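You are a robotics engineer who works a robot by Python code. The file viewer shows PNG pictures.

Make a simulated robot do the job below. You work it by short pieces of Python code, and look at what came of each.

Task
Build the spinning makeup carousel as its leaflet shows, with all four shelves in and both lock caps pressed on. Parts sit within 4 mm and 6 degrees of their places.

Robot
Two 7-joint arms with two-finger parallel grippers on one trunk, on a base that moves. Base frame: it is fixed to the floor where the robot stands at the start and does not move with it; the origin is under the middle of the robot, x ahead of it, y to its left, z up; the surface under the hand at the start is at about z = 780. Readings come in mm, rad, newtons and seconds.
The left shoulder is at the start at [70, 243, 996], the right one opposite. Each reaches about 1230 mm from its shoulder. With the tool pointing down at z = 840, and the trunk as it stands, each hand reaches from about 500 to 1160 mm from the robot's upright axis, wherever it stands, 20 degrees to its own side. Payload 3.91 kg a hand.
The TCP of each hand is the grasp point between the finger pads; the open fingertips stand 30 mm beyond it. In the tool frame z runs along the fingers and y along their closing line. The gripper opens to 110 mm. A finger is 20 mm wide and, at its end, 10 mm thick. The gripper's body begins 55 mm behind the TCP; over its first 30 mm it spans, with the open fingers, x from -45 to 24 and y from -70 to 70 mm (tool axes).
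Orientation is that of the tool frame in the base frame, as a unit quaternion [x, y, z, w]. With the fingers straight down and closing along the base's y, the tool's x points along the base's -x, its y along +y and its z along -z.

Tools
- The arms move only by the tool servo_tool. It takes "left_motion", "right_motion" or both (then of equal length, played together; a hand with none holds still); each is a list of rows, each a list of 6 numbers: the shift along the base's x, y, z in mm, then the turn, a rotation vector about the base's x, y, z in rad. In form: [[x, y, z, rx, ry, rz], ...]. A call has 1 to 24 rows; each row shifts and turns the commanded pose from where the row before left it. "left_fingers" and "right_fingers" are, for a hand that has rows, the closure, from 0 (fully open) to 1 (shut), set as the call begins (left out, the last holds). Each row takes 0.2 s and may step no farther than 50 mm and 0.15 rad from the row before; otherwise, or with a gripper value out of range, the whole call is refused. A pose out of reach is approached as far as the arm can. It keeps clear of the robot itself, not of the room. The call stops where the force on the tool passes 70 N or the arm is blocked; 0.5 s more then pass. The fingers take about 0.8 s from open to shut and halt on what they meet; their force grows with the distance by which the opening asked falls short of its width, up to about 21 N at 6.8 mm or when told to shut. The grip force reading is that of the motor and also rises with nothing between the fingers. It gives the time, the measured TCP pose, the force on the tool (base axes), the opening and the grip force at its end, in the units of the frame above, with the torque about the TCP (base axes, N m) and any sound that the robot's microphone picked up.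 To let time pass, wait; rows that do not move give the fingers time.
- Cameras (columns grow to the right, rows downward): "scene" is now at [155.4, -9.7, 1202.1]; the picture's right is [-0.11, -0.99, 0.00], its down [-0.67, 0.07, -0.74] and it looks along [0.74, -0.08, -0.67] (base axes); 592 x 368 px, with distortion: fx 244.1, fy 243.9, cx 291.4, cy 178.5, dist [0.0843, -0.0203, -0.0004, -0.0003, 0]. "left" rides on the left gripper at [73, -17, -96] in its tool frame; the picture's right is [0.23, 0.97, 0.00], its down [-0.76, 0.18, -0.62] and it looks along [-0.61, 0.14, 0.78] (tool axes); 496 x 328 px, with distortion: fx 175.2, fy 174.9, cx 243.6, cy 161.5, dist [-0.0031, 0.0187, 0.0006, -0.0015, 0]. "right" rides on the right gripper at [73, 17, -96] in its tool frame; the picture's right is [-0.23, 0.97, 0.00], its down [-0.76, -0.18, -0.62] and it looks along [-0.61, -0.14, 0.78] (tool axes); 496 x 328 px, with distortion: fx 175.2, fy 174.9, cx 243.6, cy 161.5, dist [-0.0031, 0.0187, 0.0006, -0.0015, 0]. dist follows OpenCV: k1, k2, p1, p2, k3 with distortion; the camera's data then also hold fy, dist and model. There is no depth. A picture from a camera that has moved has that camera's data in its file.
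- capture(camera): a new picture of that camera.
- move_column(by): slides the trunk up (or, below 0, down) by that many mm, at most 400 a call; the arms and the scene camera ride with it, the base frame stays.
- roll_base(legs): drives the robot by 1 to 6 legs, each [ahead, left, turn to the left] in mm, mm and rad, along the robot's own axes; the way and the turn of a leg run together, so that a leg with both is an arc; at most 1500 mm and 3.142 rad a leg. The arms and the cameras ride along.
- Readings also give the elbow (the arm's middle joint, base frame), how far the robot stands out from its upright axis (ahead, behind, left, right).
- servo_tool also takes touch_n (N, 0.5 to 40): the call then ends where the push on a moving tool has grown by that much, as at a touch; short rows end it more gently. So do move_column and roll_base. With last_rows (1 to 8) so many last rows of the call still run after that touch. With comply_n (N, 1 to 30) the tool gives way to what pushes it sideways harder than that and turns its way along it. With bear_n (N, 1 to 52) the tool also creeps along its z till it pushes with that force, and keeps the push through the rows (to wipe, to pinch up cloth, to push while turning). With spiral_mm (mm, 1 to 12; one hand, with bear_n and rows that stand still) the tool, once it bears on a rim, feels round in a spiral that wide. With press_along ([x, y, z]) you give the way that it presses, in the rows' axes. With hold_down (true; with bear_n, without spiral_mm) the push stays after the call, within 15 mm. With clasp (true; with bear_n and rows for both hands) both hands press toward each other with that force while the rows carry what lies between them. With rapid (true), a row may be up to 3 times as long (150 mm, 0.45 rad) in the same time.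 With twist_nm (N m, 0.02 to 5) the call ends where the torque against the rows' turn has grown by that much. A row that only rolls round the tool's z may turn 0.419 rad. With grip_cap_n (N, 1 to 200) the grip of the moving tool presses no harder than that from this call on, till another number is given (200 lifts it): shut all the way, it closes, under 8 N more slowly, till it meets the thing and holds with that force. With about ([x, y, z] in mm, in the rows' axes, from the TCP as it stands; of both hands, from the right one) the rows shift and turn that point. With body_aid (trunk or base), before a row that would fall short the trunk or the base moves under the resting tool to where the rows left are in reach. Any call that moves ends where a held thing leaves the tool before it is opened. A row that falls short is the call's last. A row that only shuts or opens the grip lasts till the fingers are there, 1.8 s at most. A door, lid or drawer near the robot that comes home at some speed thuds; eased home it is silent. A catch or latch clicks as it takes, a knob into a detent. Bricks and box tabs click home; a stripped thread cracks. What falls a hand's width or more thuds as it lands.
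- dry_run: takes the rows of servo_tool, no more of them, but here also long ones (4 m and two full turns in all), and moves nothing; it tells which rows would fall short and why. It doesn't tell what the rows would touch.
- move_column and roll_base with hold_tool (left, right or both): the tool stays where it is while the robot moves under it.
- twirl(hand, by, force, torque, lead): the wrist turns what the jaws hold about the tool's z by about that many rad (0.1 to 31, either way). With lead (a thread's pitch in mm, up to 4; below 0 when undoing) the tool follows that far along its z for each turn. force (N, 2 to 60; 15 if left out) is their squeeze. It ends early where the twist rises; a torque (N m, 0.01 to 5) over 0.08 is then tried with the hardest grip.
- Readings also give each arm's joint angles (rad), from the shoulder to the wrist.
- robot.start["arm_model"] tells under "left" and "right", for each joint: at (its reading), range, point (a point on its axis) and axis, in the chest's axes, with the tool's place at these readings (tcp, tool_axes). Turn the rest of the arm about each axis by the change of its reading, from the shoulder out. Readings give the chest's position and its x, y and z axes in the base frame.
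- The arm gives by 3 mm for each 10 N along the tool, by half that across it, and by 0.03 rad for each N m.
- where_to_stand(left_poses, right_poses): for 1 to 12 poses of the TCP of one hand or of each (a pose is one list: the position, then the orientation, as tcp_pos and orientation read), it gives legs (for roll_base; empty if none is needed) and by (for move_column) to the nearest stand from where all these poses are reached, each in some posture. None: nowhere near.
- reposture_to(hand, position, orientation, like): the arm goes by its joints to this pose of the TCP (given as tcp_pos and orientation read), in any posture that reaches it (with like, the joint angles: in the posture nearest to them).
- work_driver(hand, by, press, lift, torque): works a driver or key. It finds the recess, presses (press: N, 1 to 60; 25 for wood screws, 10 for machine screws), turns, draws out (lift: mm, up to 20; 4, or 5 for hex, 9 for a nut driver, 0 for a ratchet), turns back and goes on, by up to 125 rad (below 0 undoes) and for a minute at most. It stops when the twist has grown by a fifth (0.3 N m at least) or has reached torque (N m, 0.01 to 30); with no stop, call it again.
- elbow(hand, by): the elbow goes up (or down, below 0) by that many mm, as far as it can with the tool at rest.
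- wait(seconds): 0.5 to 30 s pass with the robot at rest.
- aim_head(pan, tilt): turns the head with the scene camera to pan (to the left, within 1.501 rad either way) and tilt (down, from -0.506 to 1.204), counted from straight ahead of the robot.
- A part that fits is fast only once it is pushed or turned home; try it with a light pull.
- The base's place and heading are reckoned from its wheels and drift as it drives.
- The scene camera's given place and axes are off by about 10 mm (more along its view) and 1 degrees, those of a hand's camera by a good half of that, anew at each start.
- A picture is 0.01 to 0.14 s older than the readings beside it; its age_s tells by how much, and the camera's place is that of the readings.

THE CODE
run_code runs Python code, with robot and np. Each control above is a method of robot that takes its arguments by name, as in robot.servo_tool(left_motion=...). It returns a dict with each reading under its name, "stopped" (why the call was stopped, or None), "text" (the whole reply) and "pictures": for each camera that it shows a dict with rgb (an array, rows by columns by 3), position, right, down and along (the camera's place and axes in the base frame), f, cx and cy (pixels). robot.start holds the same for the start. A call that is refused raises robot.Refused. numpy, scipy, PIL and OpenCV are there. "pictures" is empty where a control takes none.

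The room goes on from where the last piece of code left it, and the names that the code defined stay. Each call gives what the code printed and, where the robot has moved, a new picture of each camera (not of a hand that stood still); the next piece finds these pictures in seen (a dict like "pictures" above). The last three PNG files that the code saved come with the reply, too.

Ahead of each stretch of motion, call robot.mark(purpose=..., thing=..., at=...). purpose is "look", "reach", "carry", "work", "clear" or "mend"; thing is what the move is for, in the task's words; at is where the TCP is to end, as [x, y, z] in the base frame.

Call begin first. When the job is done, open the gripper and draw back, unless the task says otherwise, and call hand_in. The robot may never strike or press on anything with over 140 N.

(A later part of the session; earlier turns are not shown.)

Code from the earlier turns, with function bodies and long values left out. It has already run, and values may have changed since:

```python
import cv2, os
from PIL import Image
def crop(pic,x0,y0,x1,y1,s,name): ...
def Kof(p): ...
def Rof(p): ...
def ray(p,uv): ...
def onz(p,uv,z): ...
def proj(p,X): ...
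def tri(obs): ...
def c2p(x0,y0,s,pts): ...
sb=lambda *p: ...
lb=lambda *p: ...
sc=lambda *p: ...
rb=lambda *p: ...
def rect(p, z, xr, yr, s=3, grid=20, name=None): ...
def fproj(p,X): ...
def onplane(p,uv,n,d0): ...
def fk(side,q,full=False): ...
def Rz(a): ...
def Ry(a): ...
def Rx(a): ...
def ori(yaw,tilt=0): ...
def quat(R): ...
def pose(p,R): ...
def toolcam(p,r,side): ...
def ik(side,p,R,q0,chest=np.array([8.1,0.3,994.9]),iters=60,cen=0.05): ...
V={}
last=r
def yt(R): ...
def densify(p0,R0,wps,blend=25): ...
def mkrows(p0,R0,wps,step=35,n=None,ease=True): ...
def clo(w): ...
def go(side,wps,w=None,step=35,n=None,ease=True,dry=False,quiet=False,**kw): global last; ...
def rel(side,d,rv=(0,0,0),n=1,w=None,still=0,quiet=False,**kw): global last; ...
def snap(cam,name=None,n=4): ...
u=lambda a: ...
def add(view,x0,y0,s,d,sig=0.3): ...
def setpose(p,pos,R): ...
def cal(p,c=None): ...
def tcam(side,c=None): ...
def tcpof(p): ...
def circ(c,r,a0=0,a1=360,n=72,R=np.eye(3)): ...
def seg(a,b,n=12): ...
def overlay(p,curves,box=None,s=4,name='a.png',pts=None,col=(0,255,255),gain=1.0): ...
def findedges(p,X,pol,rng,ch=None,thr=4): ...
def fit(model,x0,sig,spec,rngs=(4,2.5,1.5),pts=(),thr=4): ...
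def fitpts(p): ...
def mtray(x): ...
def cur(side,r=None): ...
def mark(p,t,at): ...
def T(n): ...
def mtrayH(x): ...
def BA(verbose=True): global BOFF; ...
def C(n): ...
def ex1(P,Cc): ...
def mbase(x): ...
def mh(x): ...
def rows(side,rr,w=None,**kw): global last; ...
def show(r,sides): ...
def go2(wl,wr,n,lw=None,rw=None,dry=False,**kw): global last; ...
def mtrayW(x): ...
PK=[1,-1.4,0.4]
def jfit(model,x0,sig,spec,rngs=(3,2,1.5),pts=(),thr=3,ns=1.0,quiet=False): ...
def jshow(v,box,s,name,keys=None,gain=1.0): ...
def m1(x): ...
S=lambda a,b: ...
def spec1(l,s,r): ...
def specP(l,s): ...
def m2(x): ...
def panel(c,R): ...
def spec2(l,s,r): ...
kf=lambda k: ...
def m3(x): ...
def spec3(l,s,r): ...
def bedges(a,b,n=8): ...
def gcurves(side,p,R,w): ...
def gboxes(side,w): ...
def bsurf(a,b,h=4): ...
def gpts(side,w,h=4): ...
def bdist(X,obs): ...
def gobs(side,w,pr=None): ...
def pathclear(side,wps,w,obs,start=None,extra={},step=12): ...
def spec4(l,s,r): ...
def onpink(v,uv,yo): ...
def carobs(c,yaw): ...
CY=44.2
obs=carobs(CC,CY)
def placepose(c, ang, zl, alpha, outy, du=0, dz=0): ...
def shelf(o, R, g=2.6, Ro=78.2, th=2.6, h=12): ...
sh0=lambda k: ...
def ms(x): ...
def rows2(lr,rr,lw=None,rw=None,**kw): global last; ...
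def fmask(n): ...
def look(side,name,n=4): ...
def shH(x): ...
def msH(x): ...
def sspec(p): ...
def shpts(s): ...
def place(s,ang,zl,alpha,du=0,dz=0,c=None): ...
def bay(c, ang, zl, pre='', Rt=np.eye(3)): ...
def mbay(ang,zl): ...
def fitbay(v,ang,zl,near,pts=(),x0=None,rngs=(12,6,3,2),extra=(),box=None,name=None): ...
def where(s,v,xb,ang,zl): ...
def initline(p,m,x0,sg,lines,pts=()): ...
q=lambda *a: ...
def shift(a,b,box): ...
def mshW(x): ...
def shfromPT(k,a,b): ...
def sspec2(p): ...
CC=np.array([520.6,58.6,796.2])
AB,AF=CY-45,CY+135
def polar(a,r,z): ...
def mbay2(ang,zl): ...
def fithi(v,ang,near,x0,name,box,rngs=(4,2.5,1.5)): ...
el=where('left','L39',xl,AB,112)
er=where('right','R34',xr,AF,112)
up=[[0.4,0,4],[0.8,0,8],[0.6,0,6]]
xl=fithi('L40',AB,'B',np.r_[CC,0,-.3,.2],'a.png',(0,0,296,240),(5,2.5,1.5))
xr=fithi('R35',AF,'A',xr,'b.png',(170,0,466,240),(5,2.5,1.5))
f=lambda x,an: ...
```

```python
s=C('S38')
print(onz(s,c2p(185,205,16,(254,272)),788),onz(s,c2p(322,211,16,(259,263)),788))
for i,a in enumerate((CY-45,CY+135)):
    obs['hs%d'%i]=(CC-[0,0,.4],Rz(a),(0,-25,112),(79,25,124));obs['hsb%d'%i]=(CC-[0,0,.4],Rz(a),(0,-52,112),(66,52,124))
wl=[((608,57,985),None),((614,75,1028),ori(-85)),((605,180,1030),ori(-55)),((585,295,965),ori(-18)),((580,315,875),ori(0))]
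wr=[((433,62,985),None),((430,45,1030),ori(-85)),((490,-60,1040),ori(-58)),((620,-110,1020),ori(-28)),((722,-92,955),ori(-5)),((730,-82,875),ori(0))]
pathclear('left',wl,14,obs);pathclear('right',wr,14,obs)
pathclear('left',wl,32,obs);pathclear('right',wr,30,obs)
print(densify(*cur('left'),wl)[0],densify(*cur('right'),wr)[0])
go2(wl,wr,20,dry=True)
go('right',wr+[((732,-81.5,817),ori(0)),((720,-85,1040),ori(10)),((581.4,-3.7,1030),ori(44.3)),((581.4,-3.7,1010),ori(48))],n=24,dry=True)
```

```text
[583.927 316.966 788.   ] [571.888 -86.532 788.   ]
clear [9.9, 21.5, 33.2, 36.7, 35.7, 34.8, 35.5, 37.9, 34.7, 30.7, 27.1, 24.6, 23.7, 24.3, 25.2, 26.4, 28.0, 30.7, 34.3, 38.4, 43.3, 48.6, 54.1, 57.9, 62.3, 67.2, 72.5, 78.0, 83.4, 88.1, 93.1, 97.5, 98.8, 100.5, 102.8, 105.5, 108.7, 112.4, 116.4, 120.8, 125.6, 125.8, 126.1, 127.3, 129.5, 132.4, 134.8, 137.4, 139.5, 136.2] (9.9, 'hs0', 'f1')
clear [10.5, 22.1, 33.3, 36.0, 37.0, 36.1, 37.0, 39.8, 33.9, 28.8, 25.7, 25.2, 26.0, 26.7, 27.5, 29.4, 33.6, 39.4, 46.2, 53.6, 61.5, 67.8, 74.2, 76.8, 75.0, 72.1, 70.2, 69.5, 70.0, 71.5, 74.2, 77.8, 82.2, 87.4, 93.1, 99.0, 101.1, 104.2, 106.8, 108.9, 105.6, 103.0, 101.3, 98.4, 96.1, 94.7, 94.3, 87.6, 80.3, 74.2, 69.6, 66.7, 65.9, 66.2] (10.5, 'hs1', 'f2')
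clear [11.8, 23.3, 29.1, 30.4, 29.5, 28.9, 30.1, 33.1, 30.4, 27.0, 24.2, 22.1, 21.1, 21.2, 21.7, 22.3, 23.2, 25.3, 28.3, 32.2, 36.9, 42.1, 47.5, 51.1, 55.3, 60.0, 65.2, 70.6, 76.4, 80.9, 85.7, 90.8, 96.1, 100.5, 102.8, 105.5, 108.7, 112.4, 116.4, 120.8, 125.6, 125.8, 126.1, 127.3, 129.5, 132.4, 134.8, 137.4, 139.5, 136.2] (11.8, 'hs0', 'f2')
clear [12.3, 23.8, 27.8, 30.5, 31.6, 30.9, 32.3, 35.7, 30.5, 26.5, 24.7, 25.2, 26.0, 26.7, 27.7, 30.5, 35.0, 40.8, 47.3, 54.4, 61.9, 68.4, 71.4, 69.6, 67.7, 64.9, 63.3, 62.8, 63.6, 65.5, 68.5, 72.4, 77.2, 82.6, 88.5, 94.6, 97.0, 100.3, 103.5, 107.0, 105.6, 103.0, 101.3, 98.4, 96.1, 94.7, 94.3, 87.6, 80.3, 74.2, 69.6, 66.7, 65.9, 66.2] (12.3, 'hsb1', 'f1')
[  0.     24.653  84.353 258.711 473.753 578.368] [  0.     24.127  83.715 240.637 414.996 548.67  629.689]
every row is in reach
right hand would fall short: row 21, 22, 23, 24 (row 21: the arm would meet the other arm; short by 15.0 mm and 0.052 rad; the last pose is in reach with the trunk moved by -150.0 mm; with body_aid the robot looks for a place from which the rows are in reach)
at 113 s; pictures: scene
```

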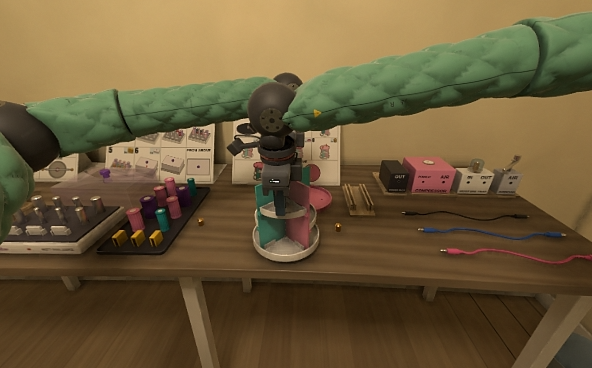

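```python
mark('clear','high shelves',(430,45,1030))
go2(wl[:2],wr[:2],4)
look('left','L41');look('right','R36')
mark('reach','top tray (right hand) and lock cap (left hand)',(732,-81.5,817))
go2(wl[2:],wr[2:],16,lw=32,rw=30)
look('left','L42');look('right','R37');snap('scene','S39')
crop(V['L41'],0,0,496,328,2,'a.png');crop(V['R36'],0,0,496,328,2,'b.png');crop(V['S39'],220,130,360,280,7,'s.png')
```

```text
left [ 613.6   77.4 1027.7] [-84.81  -0.01  -0.16] F [0.2, 0.5, -0.3] M [-0.03, -0.02, 0.01] w 13.9 g 0.1
right [ 428.7   42.5 1027.6] [-85.06  -0.17  -0.15] F [0.2, 0.5, 0.1] M [0.03, 0.0, -0.01] w 13.8 g 0.0
t 114.6 stopped: None {}
L41 tcp by cam [ 613.2   75.9 1027.6] [-84.83   0.02  -0.12] | read [ 613.6   77.4 1027.7]
R36 tcp by cam [ 430.5   44.3 1029.1] [-85.23  -0.24  -0.04] | read [ 428.7   42.5 1027.6]
left [579.4 316.6 872.5] [-0.23 -0.12  0.34] F [0.0, -0.8, 0.4] M [-0.02, -0.02, -0.01] w 31.9 g 0.0
right [729.  -82.5 875.1] [ 0.46  0.34 -0.  ] F [-0.3, -0.3, 0.5] M [0.02, -0.01, 0.0] w 30.1 g 0.1
t 118.5 stopped: None {}
L42 tcp by cam [579.5 315.6 874.1] [-0.29 -0.07  0.21] | read [579.4 316.6 872.5]
R37 tcp by cam [731.7 -82.1 873.7] [ 0.21  0.25 -0.01] | read [729.  -82.5 875.1]
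at 118 s; pictures: scene, right, left, a.png, b.png, s.png
```

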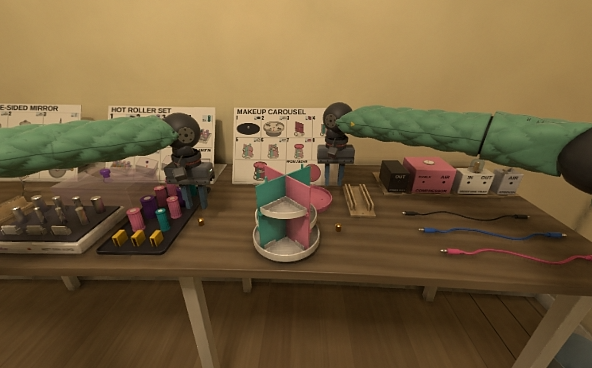

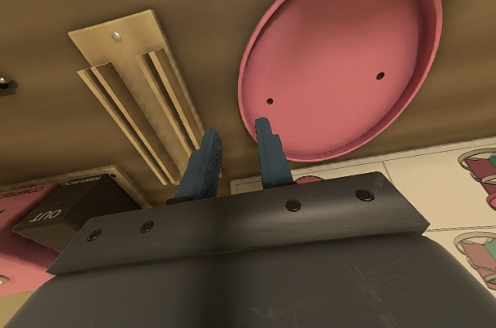

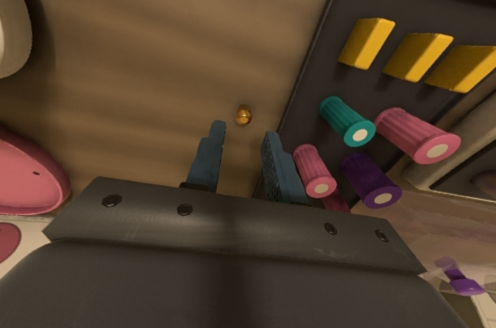

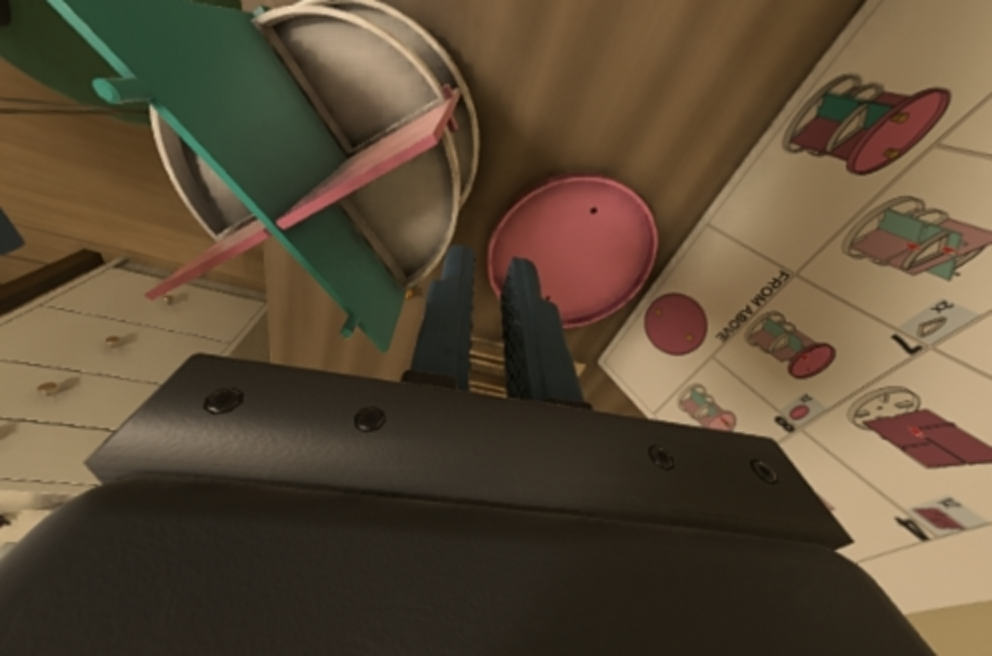

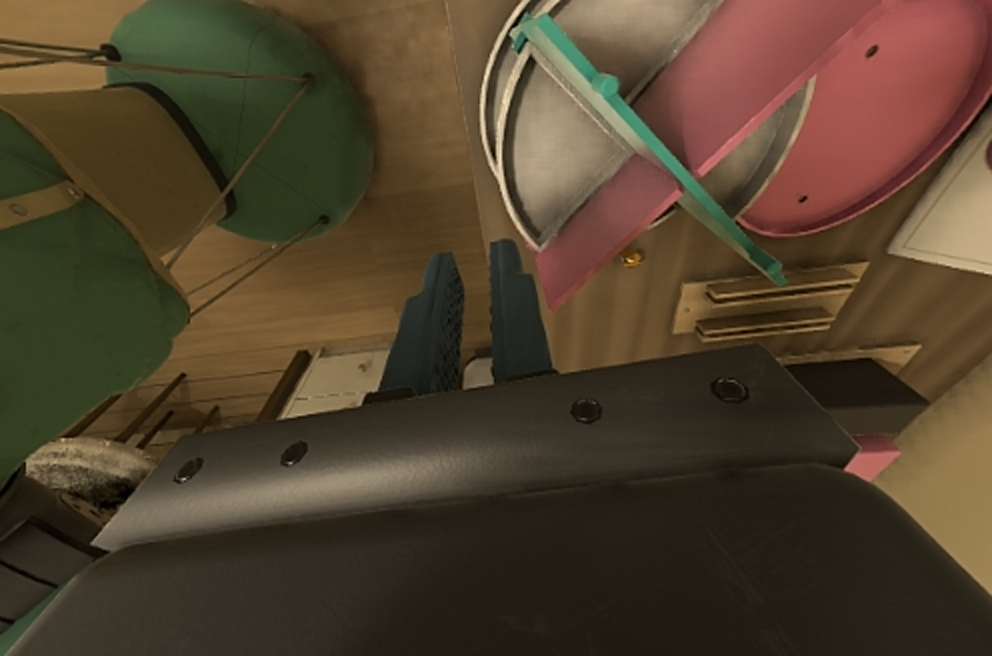

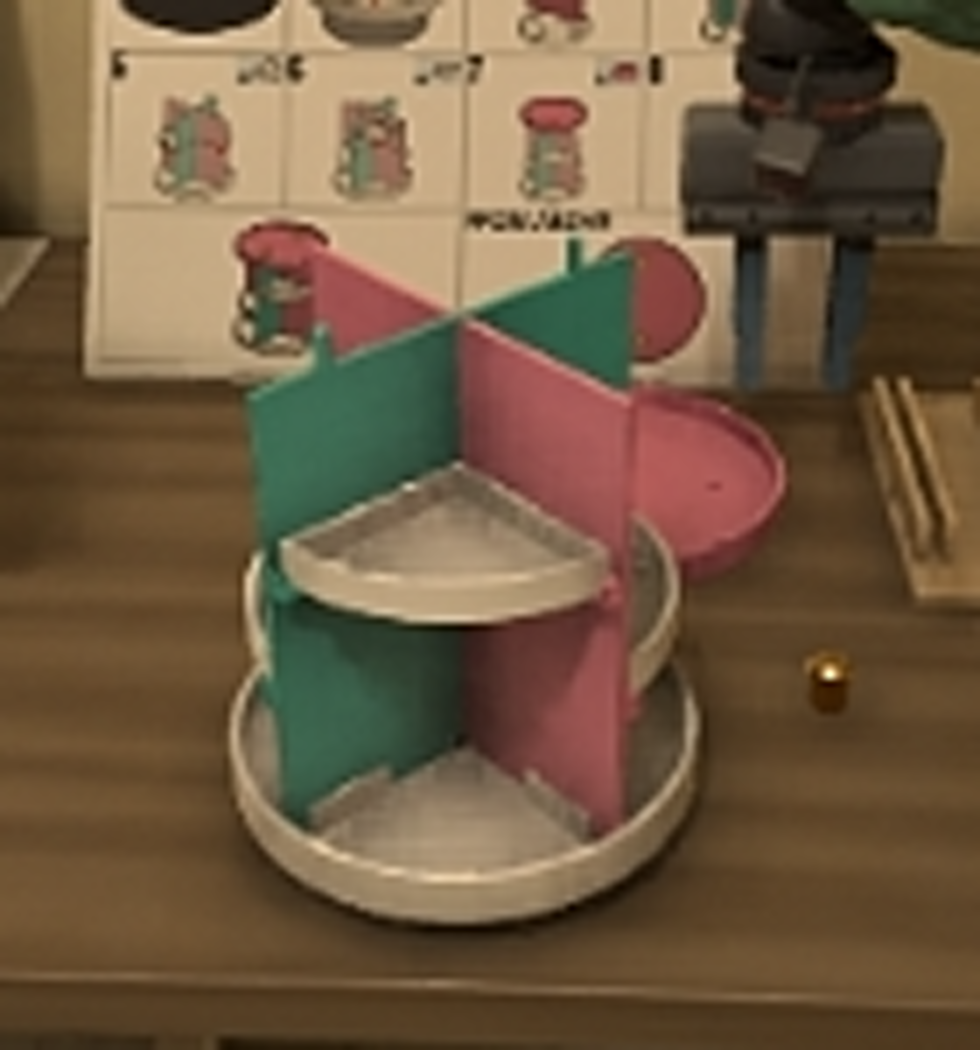

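```python
def mtop(x):
    c=np.array(x[:3]);R=Rx(x[3])@Ry(x[4])@Rz(x[5]);h,ro,ri,rh,d=x[6:11]
    f=lambda *a:c+R@np.array(a,float)
    return {'o':circ(f(0,0,h),ro,n=120,R=R),'i':circ(f(0,0,h),ri,n=120,R=R),'f':circ(f(0,0,0),ri,n=120,R=R),'h1':circ(f(d,0,0),rh,n=24,R=R),'h2':circ(f(-d,0,0),rh,n=24,R=R)}
x0=[731.8,5.5,783.5,0,0,-90,12,89,86,3.4,55]
q=C('R37');overlay(q,list(mtop(x0).values()),(220,0,460,180),5,'a.png')
crop(V['R37'],220,0,460,180,5,'b.png')
crop(V['L42'],205,90,285,150,14,'c.png')
```

```text
at 118 s; pictures: a.png, b.png, c.png
```

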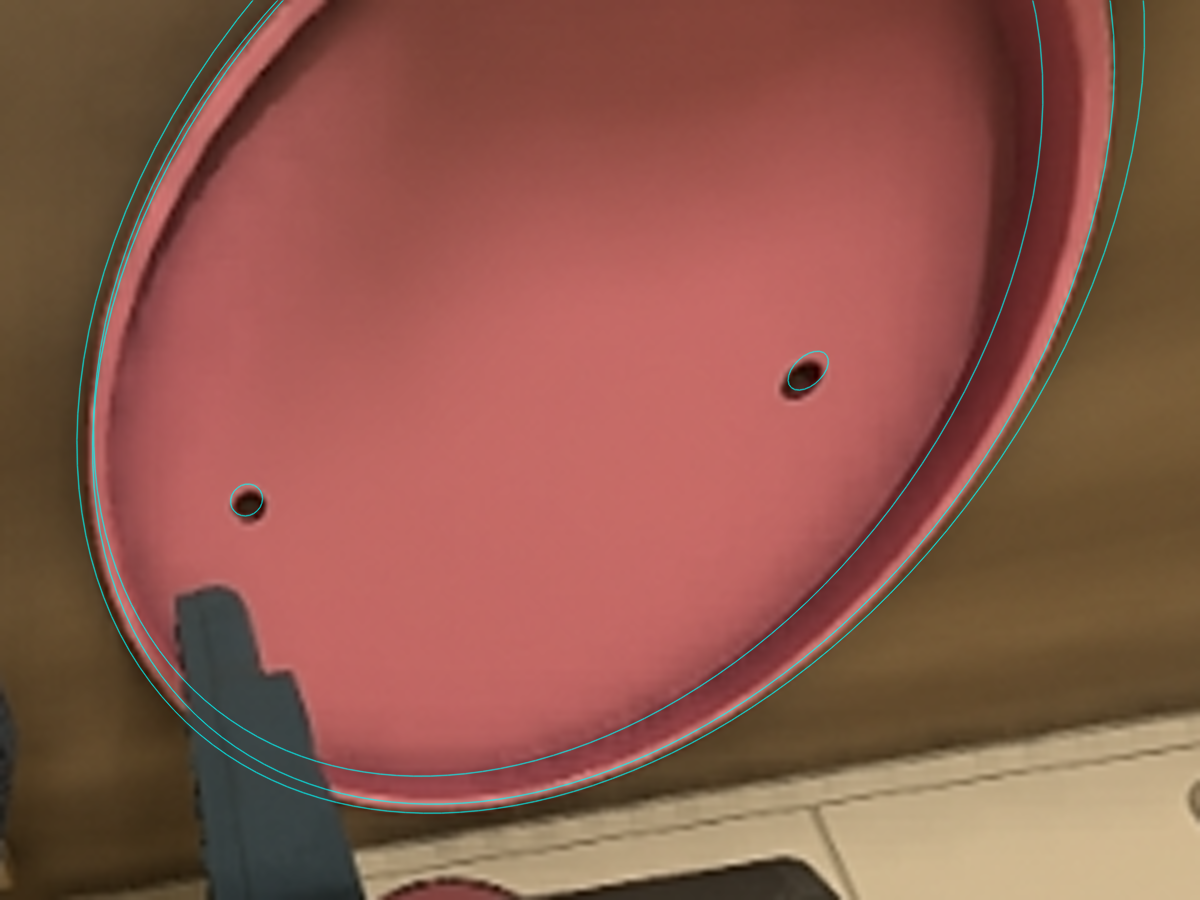

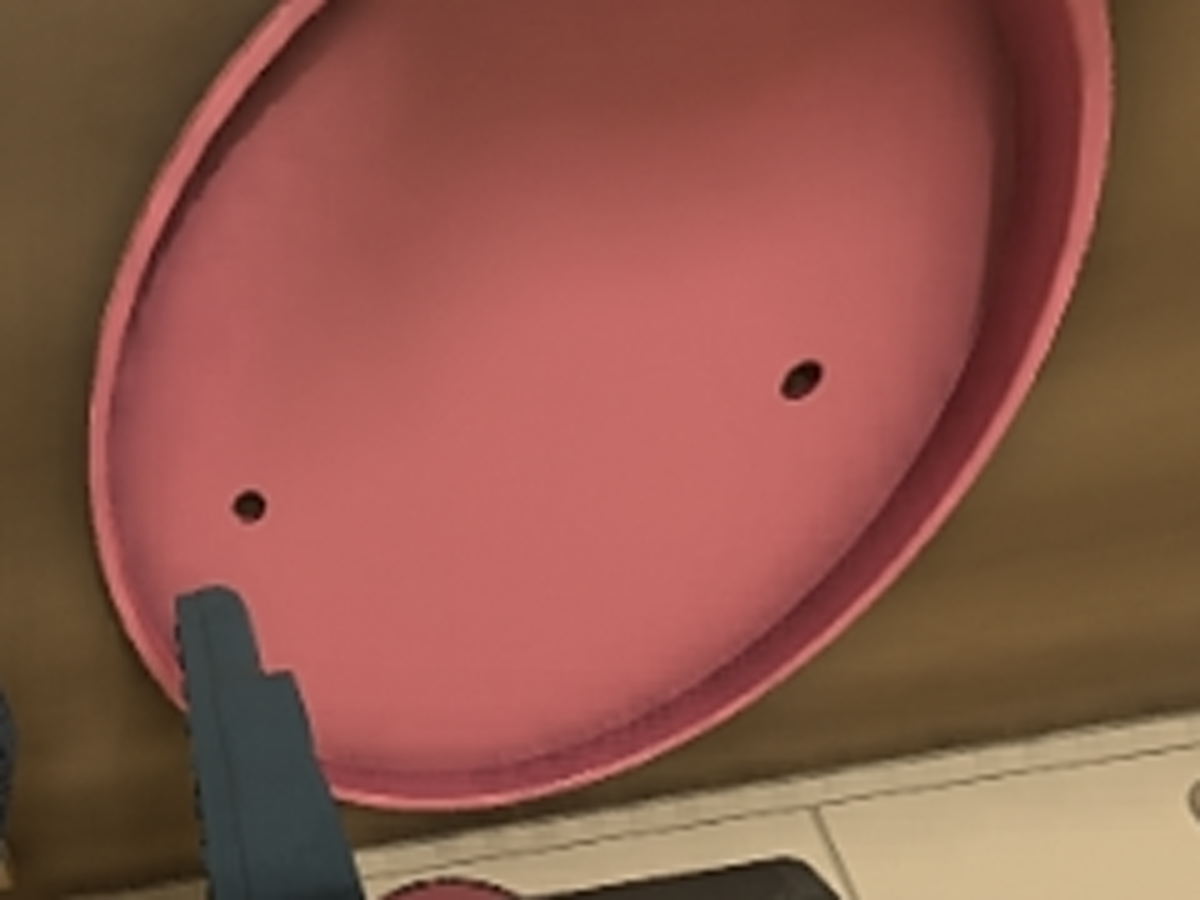

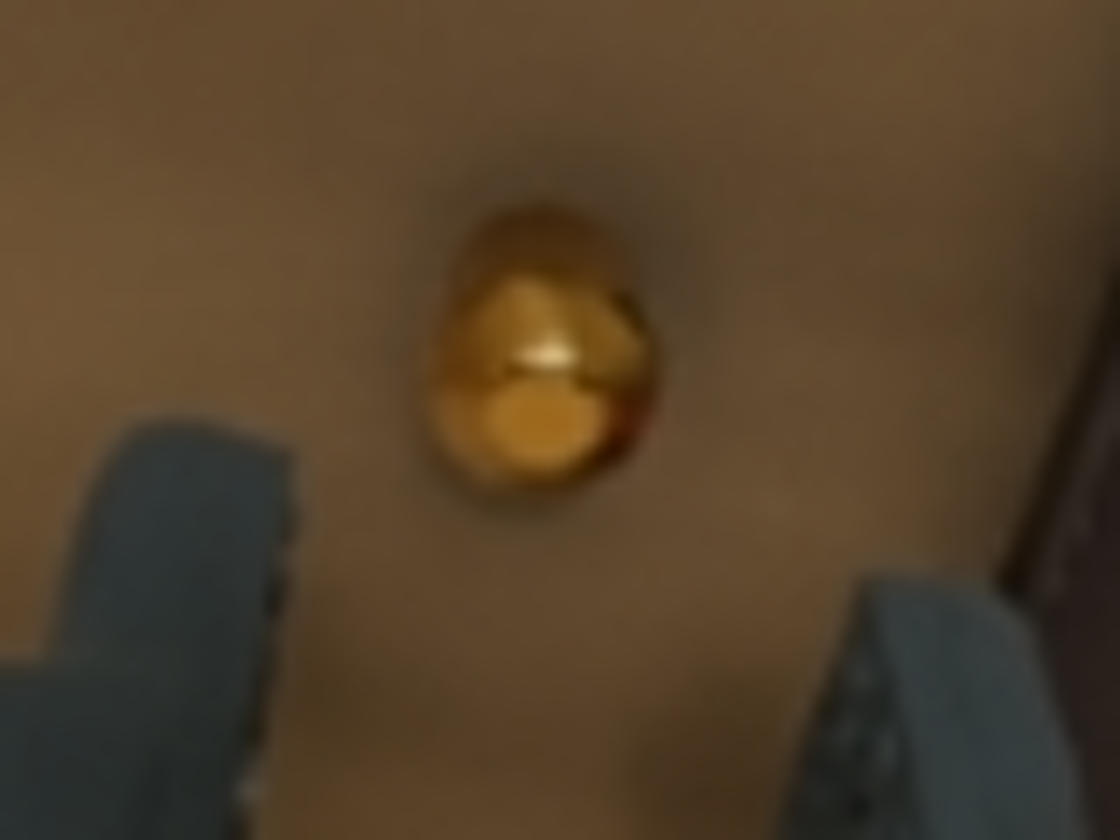

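```python
q=C('R37')
x0=[733,5.3,783.5,0,0,-90.5,12,86,83,3.4,55]
xt=fit(mtop,x0,[5,5,2,.4,.4,3,2,1,1,.3,.05],[(q,'o',-1,PK),(q,'i',1),(q,'h1',1),(q,'h2',1)],rngs=(2.5,1.5,1.2))
overlay(q,list(mtop(xt).values()),(220,0,460,180),5,'a.png')
caps=[np.array([584,317,790.]),np.array([572,-86.5,790.])]
L=[]
for k in V:
    if k[0]=='S':continue
    try:c=C(k)
    except Exception as e: continue
    for j,P in enumerate(caps):
        d=P-np.array(c['position']);z=d@np.array(c['along'])
        if z<30:continue
        uv=fproj(c,P[None])[0]
        if 10<uv[0]<486 and 10<uv[1]<250 and (uv[1]<175 or uv[0]<60 or uv[0]>430): L.append((z,k,j,uv,np.degrees(np.arcsin(-d[2]/np.linalg.norm(d)))))
L.sort(key=lambda a:a[0]);tiles=[]
for z,k,j,uv,el in L[:24]:
    c=C(k);P=caps[j];d=P-np.array(c['position']);d/=np.linalg.norm(d);r=np.cross(d,[0,0,1]);r/=np.linalg.norm(r);dn=np.cross(d,r)
    g=np.linspace(-20,20,200);X=P+g[None,:,None]*r+g[:,None,None]*dn
    m=fproj(c,X.reshape(-1,3)).reshape(200,200,2).astype(np.float32)
    t=cv2.remap(c['rgb'],m[...,0],m[...,1],cv2.INTER_CUBIC);t=np.clip(t*1.5,0,255).astype(np.uint8);cv2.putText(t,'%s %d %d'%(k,j,el),(2,14),0,.5,(255,255,255));tiles.append(t)
while len(tiles)<24:tiles.append(tiles[0]*0)
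Image.fromarray(np.vstack([np.hstack(tiles[i:i+6]) for i in range(0,24,6)])).save('b.png')
```

```text
fit [734.31   6.06 781.28   0.28   0.2  -89.86  11.54  87.92  84.56   3.46  54.98] sd [0.14 0.12 0.31 0.12 0.09 0.09 0.16 0.16 0.15 0.05 0.05]
   [('o', 79, 0.01, 0.09), ('i', 78, -0.0, 0.11), ('h1', 24, 0.01, 0.1), ('h2', 24, 0.01, 0.05)]
at 118 s; pictures: a.png, b.png
```

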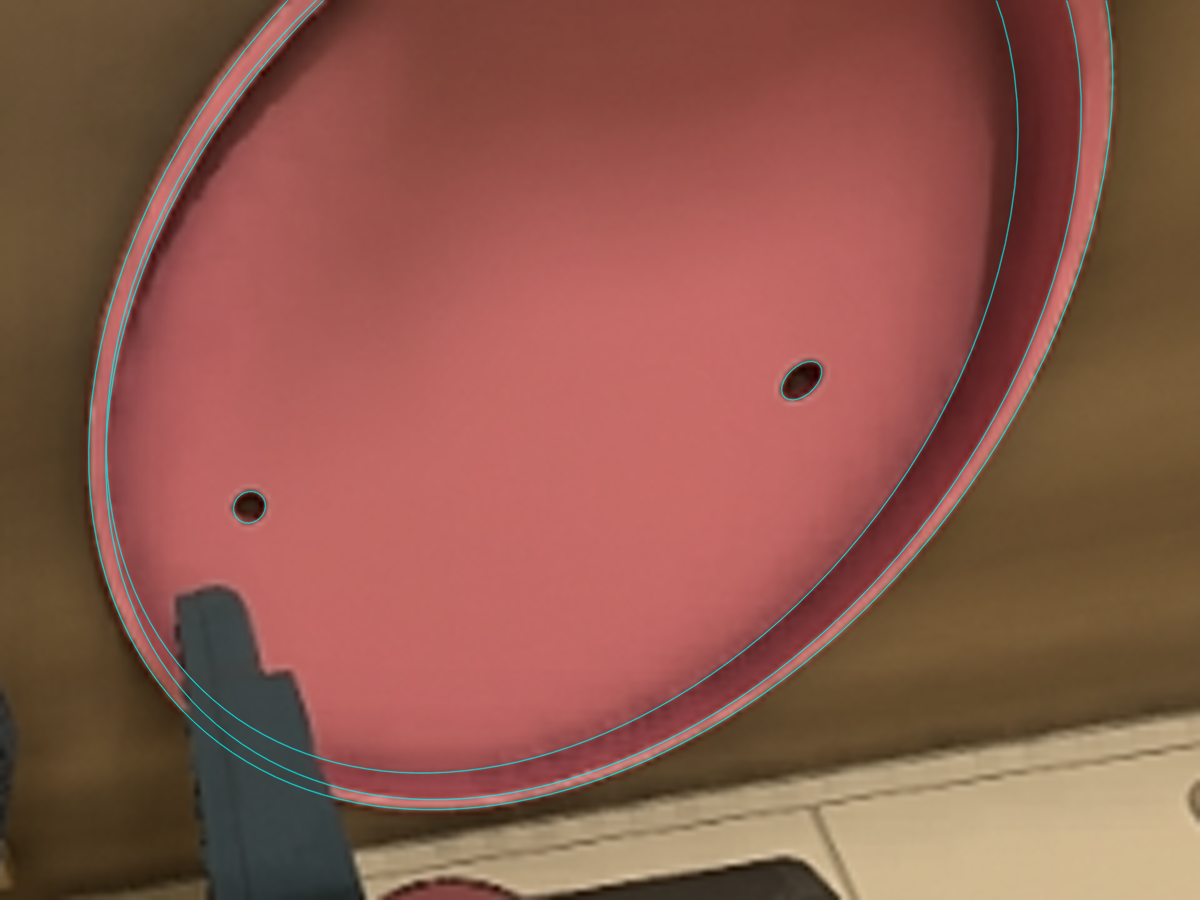

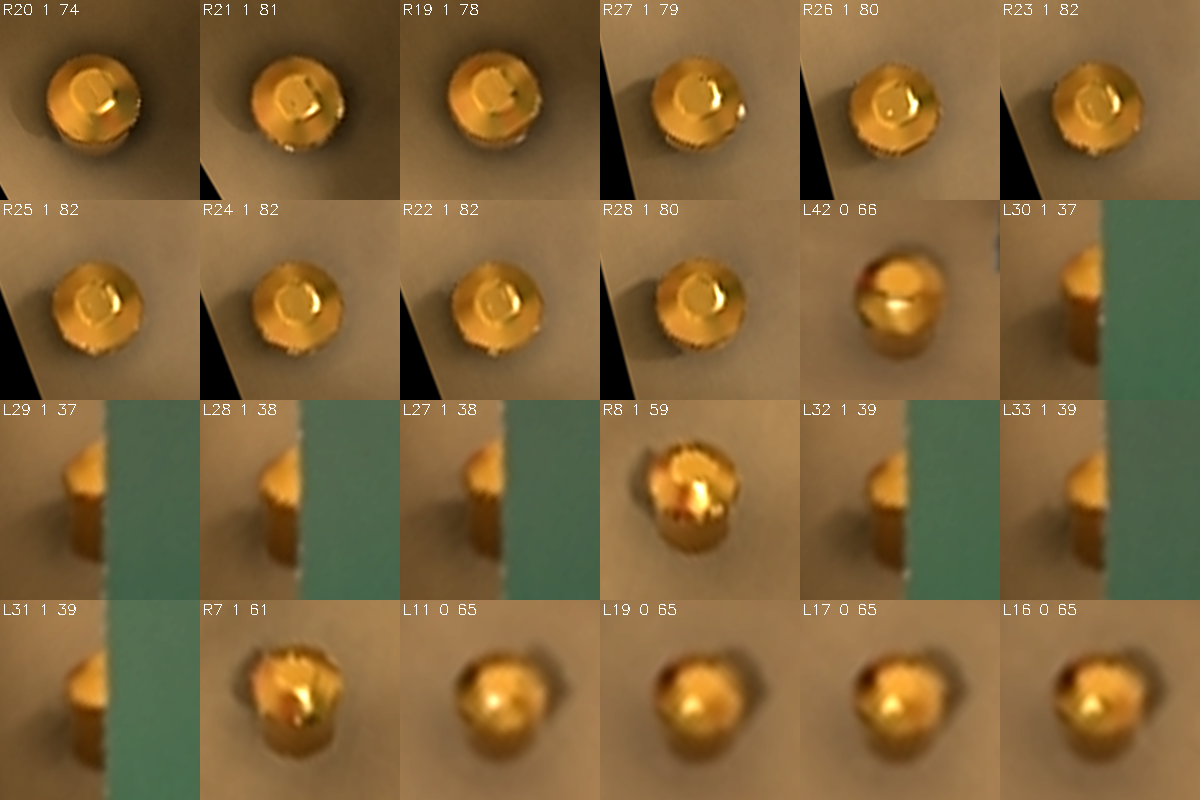

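```python
CAPD=[7.6,9.0,14.5,4.2,21.0]
def mcapf(cam,dims=None):
    cp=np.array(cam['position'])
    def m(x):
        c=np.array(x[:3]);R=Rx(x[3])@Ry(x[4]);rb,rh,h1,rt,h2=x[5:10] if len(x)>5 else CAPD
        v=R.T@(cp-c);a=np.degrees(np.arctan2(v[1],v[0]));f=lambda *a:c+R@np.array(a,float)
        return {'b':circ(c,rb,a-75,a+75,16,R=R),'h':circ(f(0,0,h1),rh,a+55,a+305,40,R=R),'hn':circ(f(0,0,h1),rh,a-45,a+45,12,R=R),'t':circ(f(0,0,h2),rt,n=20,R=R)}
    return m
ims=[]
for k,P in (('L42',(584,316.5,780.5)),('R8',(572,-86.5,780.5)),('R7',(572,-86.5,780.5)),('R20',(572,-86.5,780.5))):
    q=C(k);m=mcapf(q)
    x=fit(m,list(P)+[0,0]+CAPD,[4,4,.05,.05,.05,1,1,2,1,2],[(q,'b',0,[1,0,-2]),(q,'h',-1,[1,0,-1.6]),(q,'hn',-1)],rngs=(3,2,1.2),thr=2)
    uv=fproj(q,np.array([P])+[0,0,10])[0].astype(int);ims.append(overlay(q,list(m(x).values()),(uv[0]-22,max(0,uv[1]-22),uv[0]+22,max(0,uv[1]-22)+44),10,None,gain=1.4))
    if k=='L42':xc=x
Image.fromarray(np.vstack([np.hstack(ims[:2]),np.hstack(ims[2:])])).save('a.png')
```

```text
fit [582.63 316.93 780.5   -0.     0.     8.02   8.33  15.69   4.2   21.  ] sd [0.36 0.14 0.05 0.05 0.05 0.3  0.09 0.87 1.   2.  ]
   [('b', 15, 0.01, 0.09), ('h', 39, -0.1, 0.26), ('hn', 12, 0.49, 0.49)]
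fit [573.22 -86.31 780.5    0.01  -0.01   7.97   8.    16.77   4.2   21.  ] sd [0.39 0.39 0.05 0.05 0.05 0.44 0.09 0.93 1.   2.  ]
   [('b', 16, -0.01, 0.11), ('h', 38, -0.01, 0.2), ('hn', 12, 0.1, 0.35)]
fit [571.69 -86.09 780.5    0.    -0.01   7.87   8.2   16.85   4.2   21.  ] sd [0.34 0.34 0.05 0.05 0.05 0.35 0.1  0.88 1.   2.  ]
   [('b', 16, 0.04, 0.2), ('h', 40, -0.01, 0.28), ('hn', 10, -0.27, 0.4)]
fit [573.39 -87.14 780.5    0.    -0.     8.39   8.95   7.78   4.2   21.  ] sd [0.05 0.44 0.05 0.05 0.05 0.35 0.12 1.61 1.   2.  ]
   [('b', 16, -0.04, 0.4), ('h', 36, -0.05, 0.19), ('hn', 12, 0.17, 0.2)]
at 118 s; pictures: a.png
```

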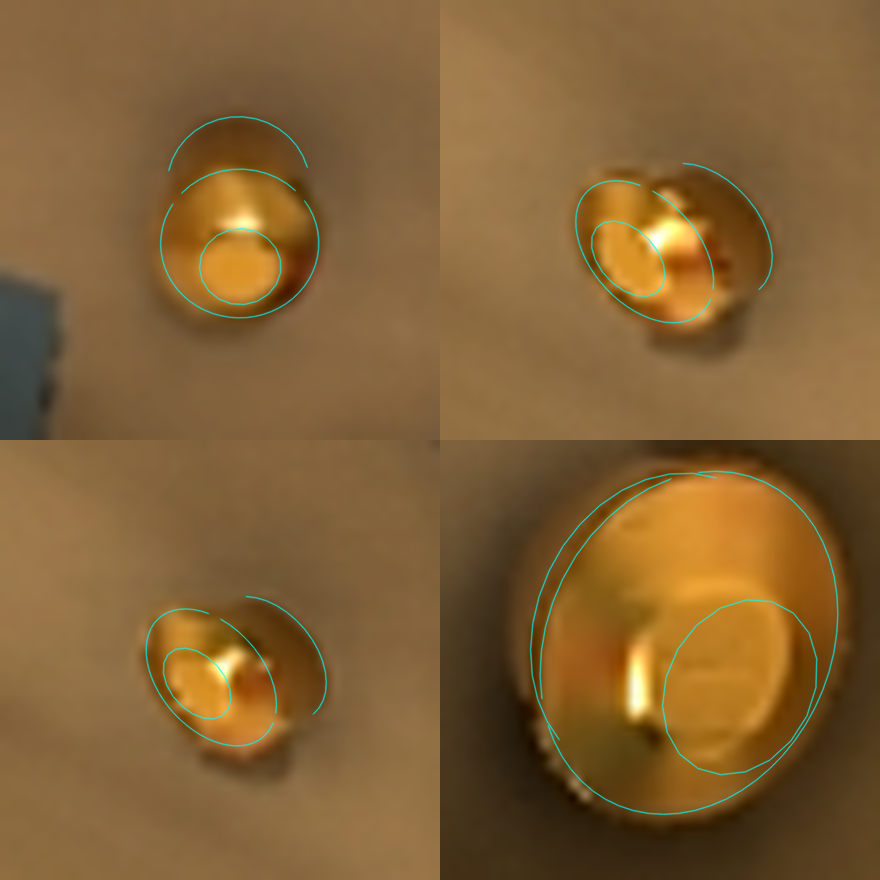

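```python
CAPD=[8.0,8.6,15.5,4.2,21.0]
rows2([(1.2,.5,-10),(1.9,.7,-20),(0,0,-14),(0,0,-6)],[(1.1,.9,-10),(1.7,1.3,-20),(0,0,-15),(0,0,-7)])
look('left','L43');look('right','R38')
q=T('R38');TD=[11.6,87.9,84.6,3.46,55.0]
xh=fit(mtop,[0,86,-40.5,0,0,-90]+TD,[5,5,3,.6,.6,3,.3,.2,.2,.1,.02],[(q,'o',-1,PK),(q,'i',1),(q,'h1',1),(q,'h2',1)],rngs=(3,2,1.2))
overlay(q,list(mtop(xh).values()),(200,0,496,200),4,'a.png')
q=T('L43');m=mcapf(q)
x=fit(m,[0,0,-43.6,0,0]+CAPD,[4,4,1,.05,.05,.2,.2,.5,1,2],[(q,'b',0,[1,0,-2]),(q,'h',-1,[1,0,-1.6]),(q,'hn',-1)],rngs=(3,2,1.2),thr=2)
overlay(q,list(m(x).values()),(205,100,285,160),12,'b.png',gain=1.4);
```

```text
left [583.  315.6 823.4] [-0.34 -0.23  0.34] F [0.4, 0.0, -0.1] M [-0.03, -0.01, 0.01] w 31.9 g 0.1
right [731.3 -80.1 823.9] [ 0.34  0.23 -0.  ] F [-0.5, -0.3, -0.1] M [0.01, -0.01, 0.03] w 30.1 g 0.2
t 119.7 stopped: None {}
L43 tcp by cam [584.6 316.6 825.4] [-0.31 -0.13  0.25] | read [583.  315.6 823.4]
R38 tcp by cam [733.2 -81.5 824.5] [0.16 0.24 0.03] | read [731.3 -80.1 823.9]
fit [  1.06  86.32 -41.46   0.07   0.45 -90.08  11.59  87.97  84.56   3.49  55.  ] sd [0.12 0.08 0.19 0.15 0.12 0.1  0.11 0.11 0.1  0.04 0.02]
   [('o', 45, -0.0, 0.1), ('i', 47, -0.0, 0.12), ('h1', 23, -0.01, 0.1), ('h2', 24, -0.05, 0.08)]
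fit [ -1.97   0.61 -43.83  -0.     0.     7.97   8.28  16.23   4.2   21.  ] sd [0.49 0.14 0.92 0.05 0.05 0.16 0.08 0.37 1.   2.  ]
   [('b', 16, -0.07, 0.18), ('h', 40, -0.0, 0.2), ('hn', 12, 0.39, 0.45)]
at 120 s; pictures: scene, right, left, a.png, b.png
```

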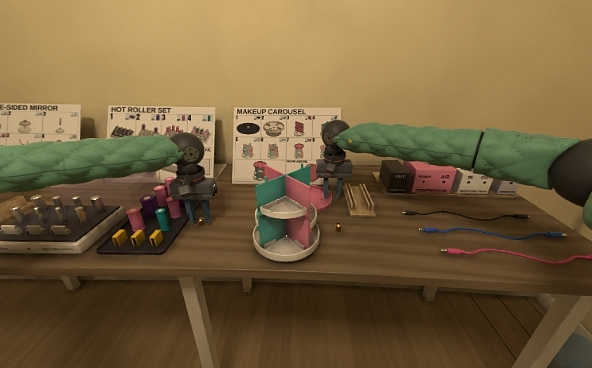

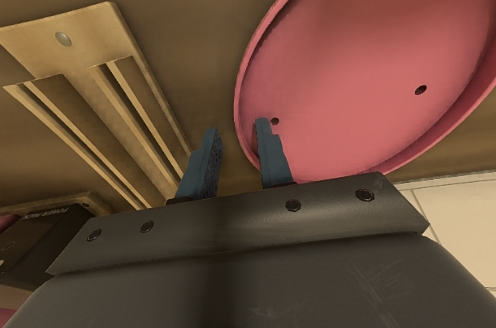

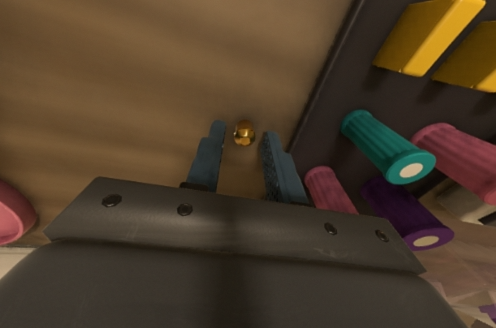

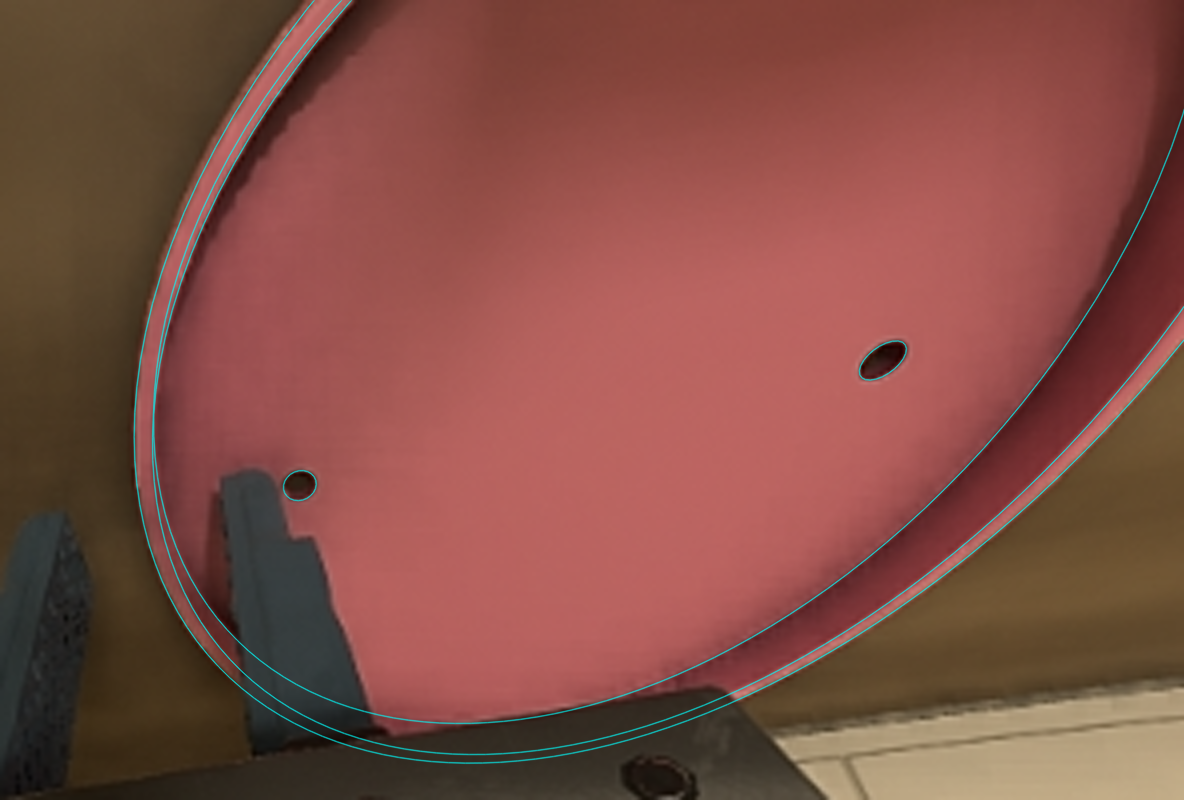

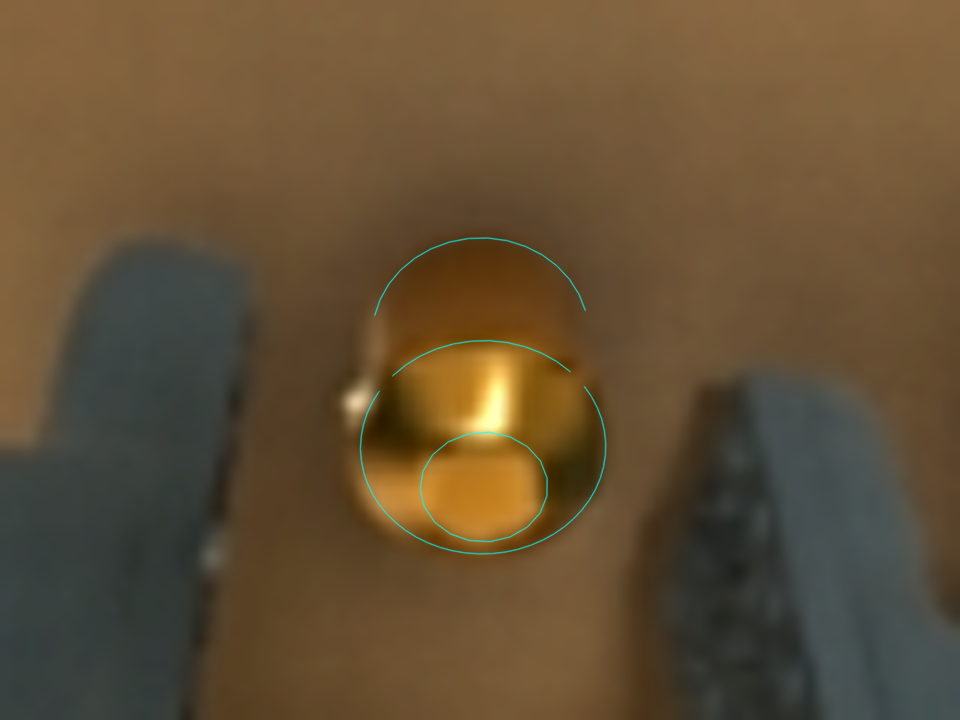

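```python
rows2([(-1.0,.2,-4.5),(-.5,.1,-2.5)],[(.7,.3,-4.7),(.3,.1,-2.5)])
rows2([(0,0,0)],[(0,0,0)],lw=0,rw=0)
look('left','L44');look('right','R39')
q=T('R39');TD=[11.6,87.95,84.56,3.48,55.0];TS=[.1,.1,.1,.05,.02]
xh=fit(mtop,[0,86,-34.3,0,0,-90]+TD,[5,5,3,1.5,1.5,3]+TS,[(q,'o',-1,PK),(q,'i',1),(q,'h1',1),(q,'h2',1)],rngs=(3,2,1.2))
overlay(q,list(mtop(xh).values()),(200,0,496,200),4,'a.png')
q=T('L44');m=mcapf(q)
overlay(q,list(m([-.5,0,-36.8,0,0]).values()),(205,100,285,160),12,'b.png',gain=1.4);
```

```text
left [581.6 316.4 817.4] [-0.34 -0.12  0.34] F [0.4, 0.2, -0.2] M [0.0, -0.02, -0.02] w 31.9 g 0.0
right [731.2 -80.9 816.4] [ 0.34  0.23 -0.  ] F [-0.7, -0.1, -0.8] M [-0.01, -0.03, 0.01] w 30.1 g 0.1
t 120.5 stopped: None {}
left [581.9 318.4 816. ] [-0.34 -0.23  0.23] F [-0.2, -0.9, -0.4] M [-0.05, 0.01, 0.01] w 16.1 g 21.0
right [731.4 -81.1 815.4] [ 0.34  0.11 -0.11] F [0.1, 0.4, -0.3] M [0.01, -0.03, 0.01] w 4.1 g 21.0
t 121.2 stopped: None {'left_mean force': [-0.18, 0.01, -0.03], 'right_mean force': [0.07, 0.22, -0.13]}
L44 tcp by cam [583.1 316.9 816.9] [-0.34 -0.32  0.15] | read [581.9 318.4 816. ]
R39 tcp by cam [733.3 -79.5 815.7] [ 0.18  0.24 -0.06] | read [731.4 -81.1 815.4]
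fit [ -0.06  85.27 -33.3    0.28   0.38 -90.04  11.59  88.01  84.47   3.51  55.  ] sd [0.11 0.06 0.22 0.18 0.12 0.11 0.09 0.07 0.07 0.03 0.02]
   [('o', 31, 0.09, 0.12), ('i', 33, -0.0, 0.1), ('h1', 24, -0.01, 0.09), ('h2', 24, -0.01, 0.1)]
at 121 s; pictures: scene, right, left, a.png, b.png
```

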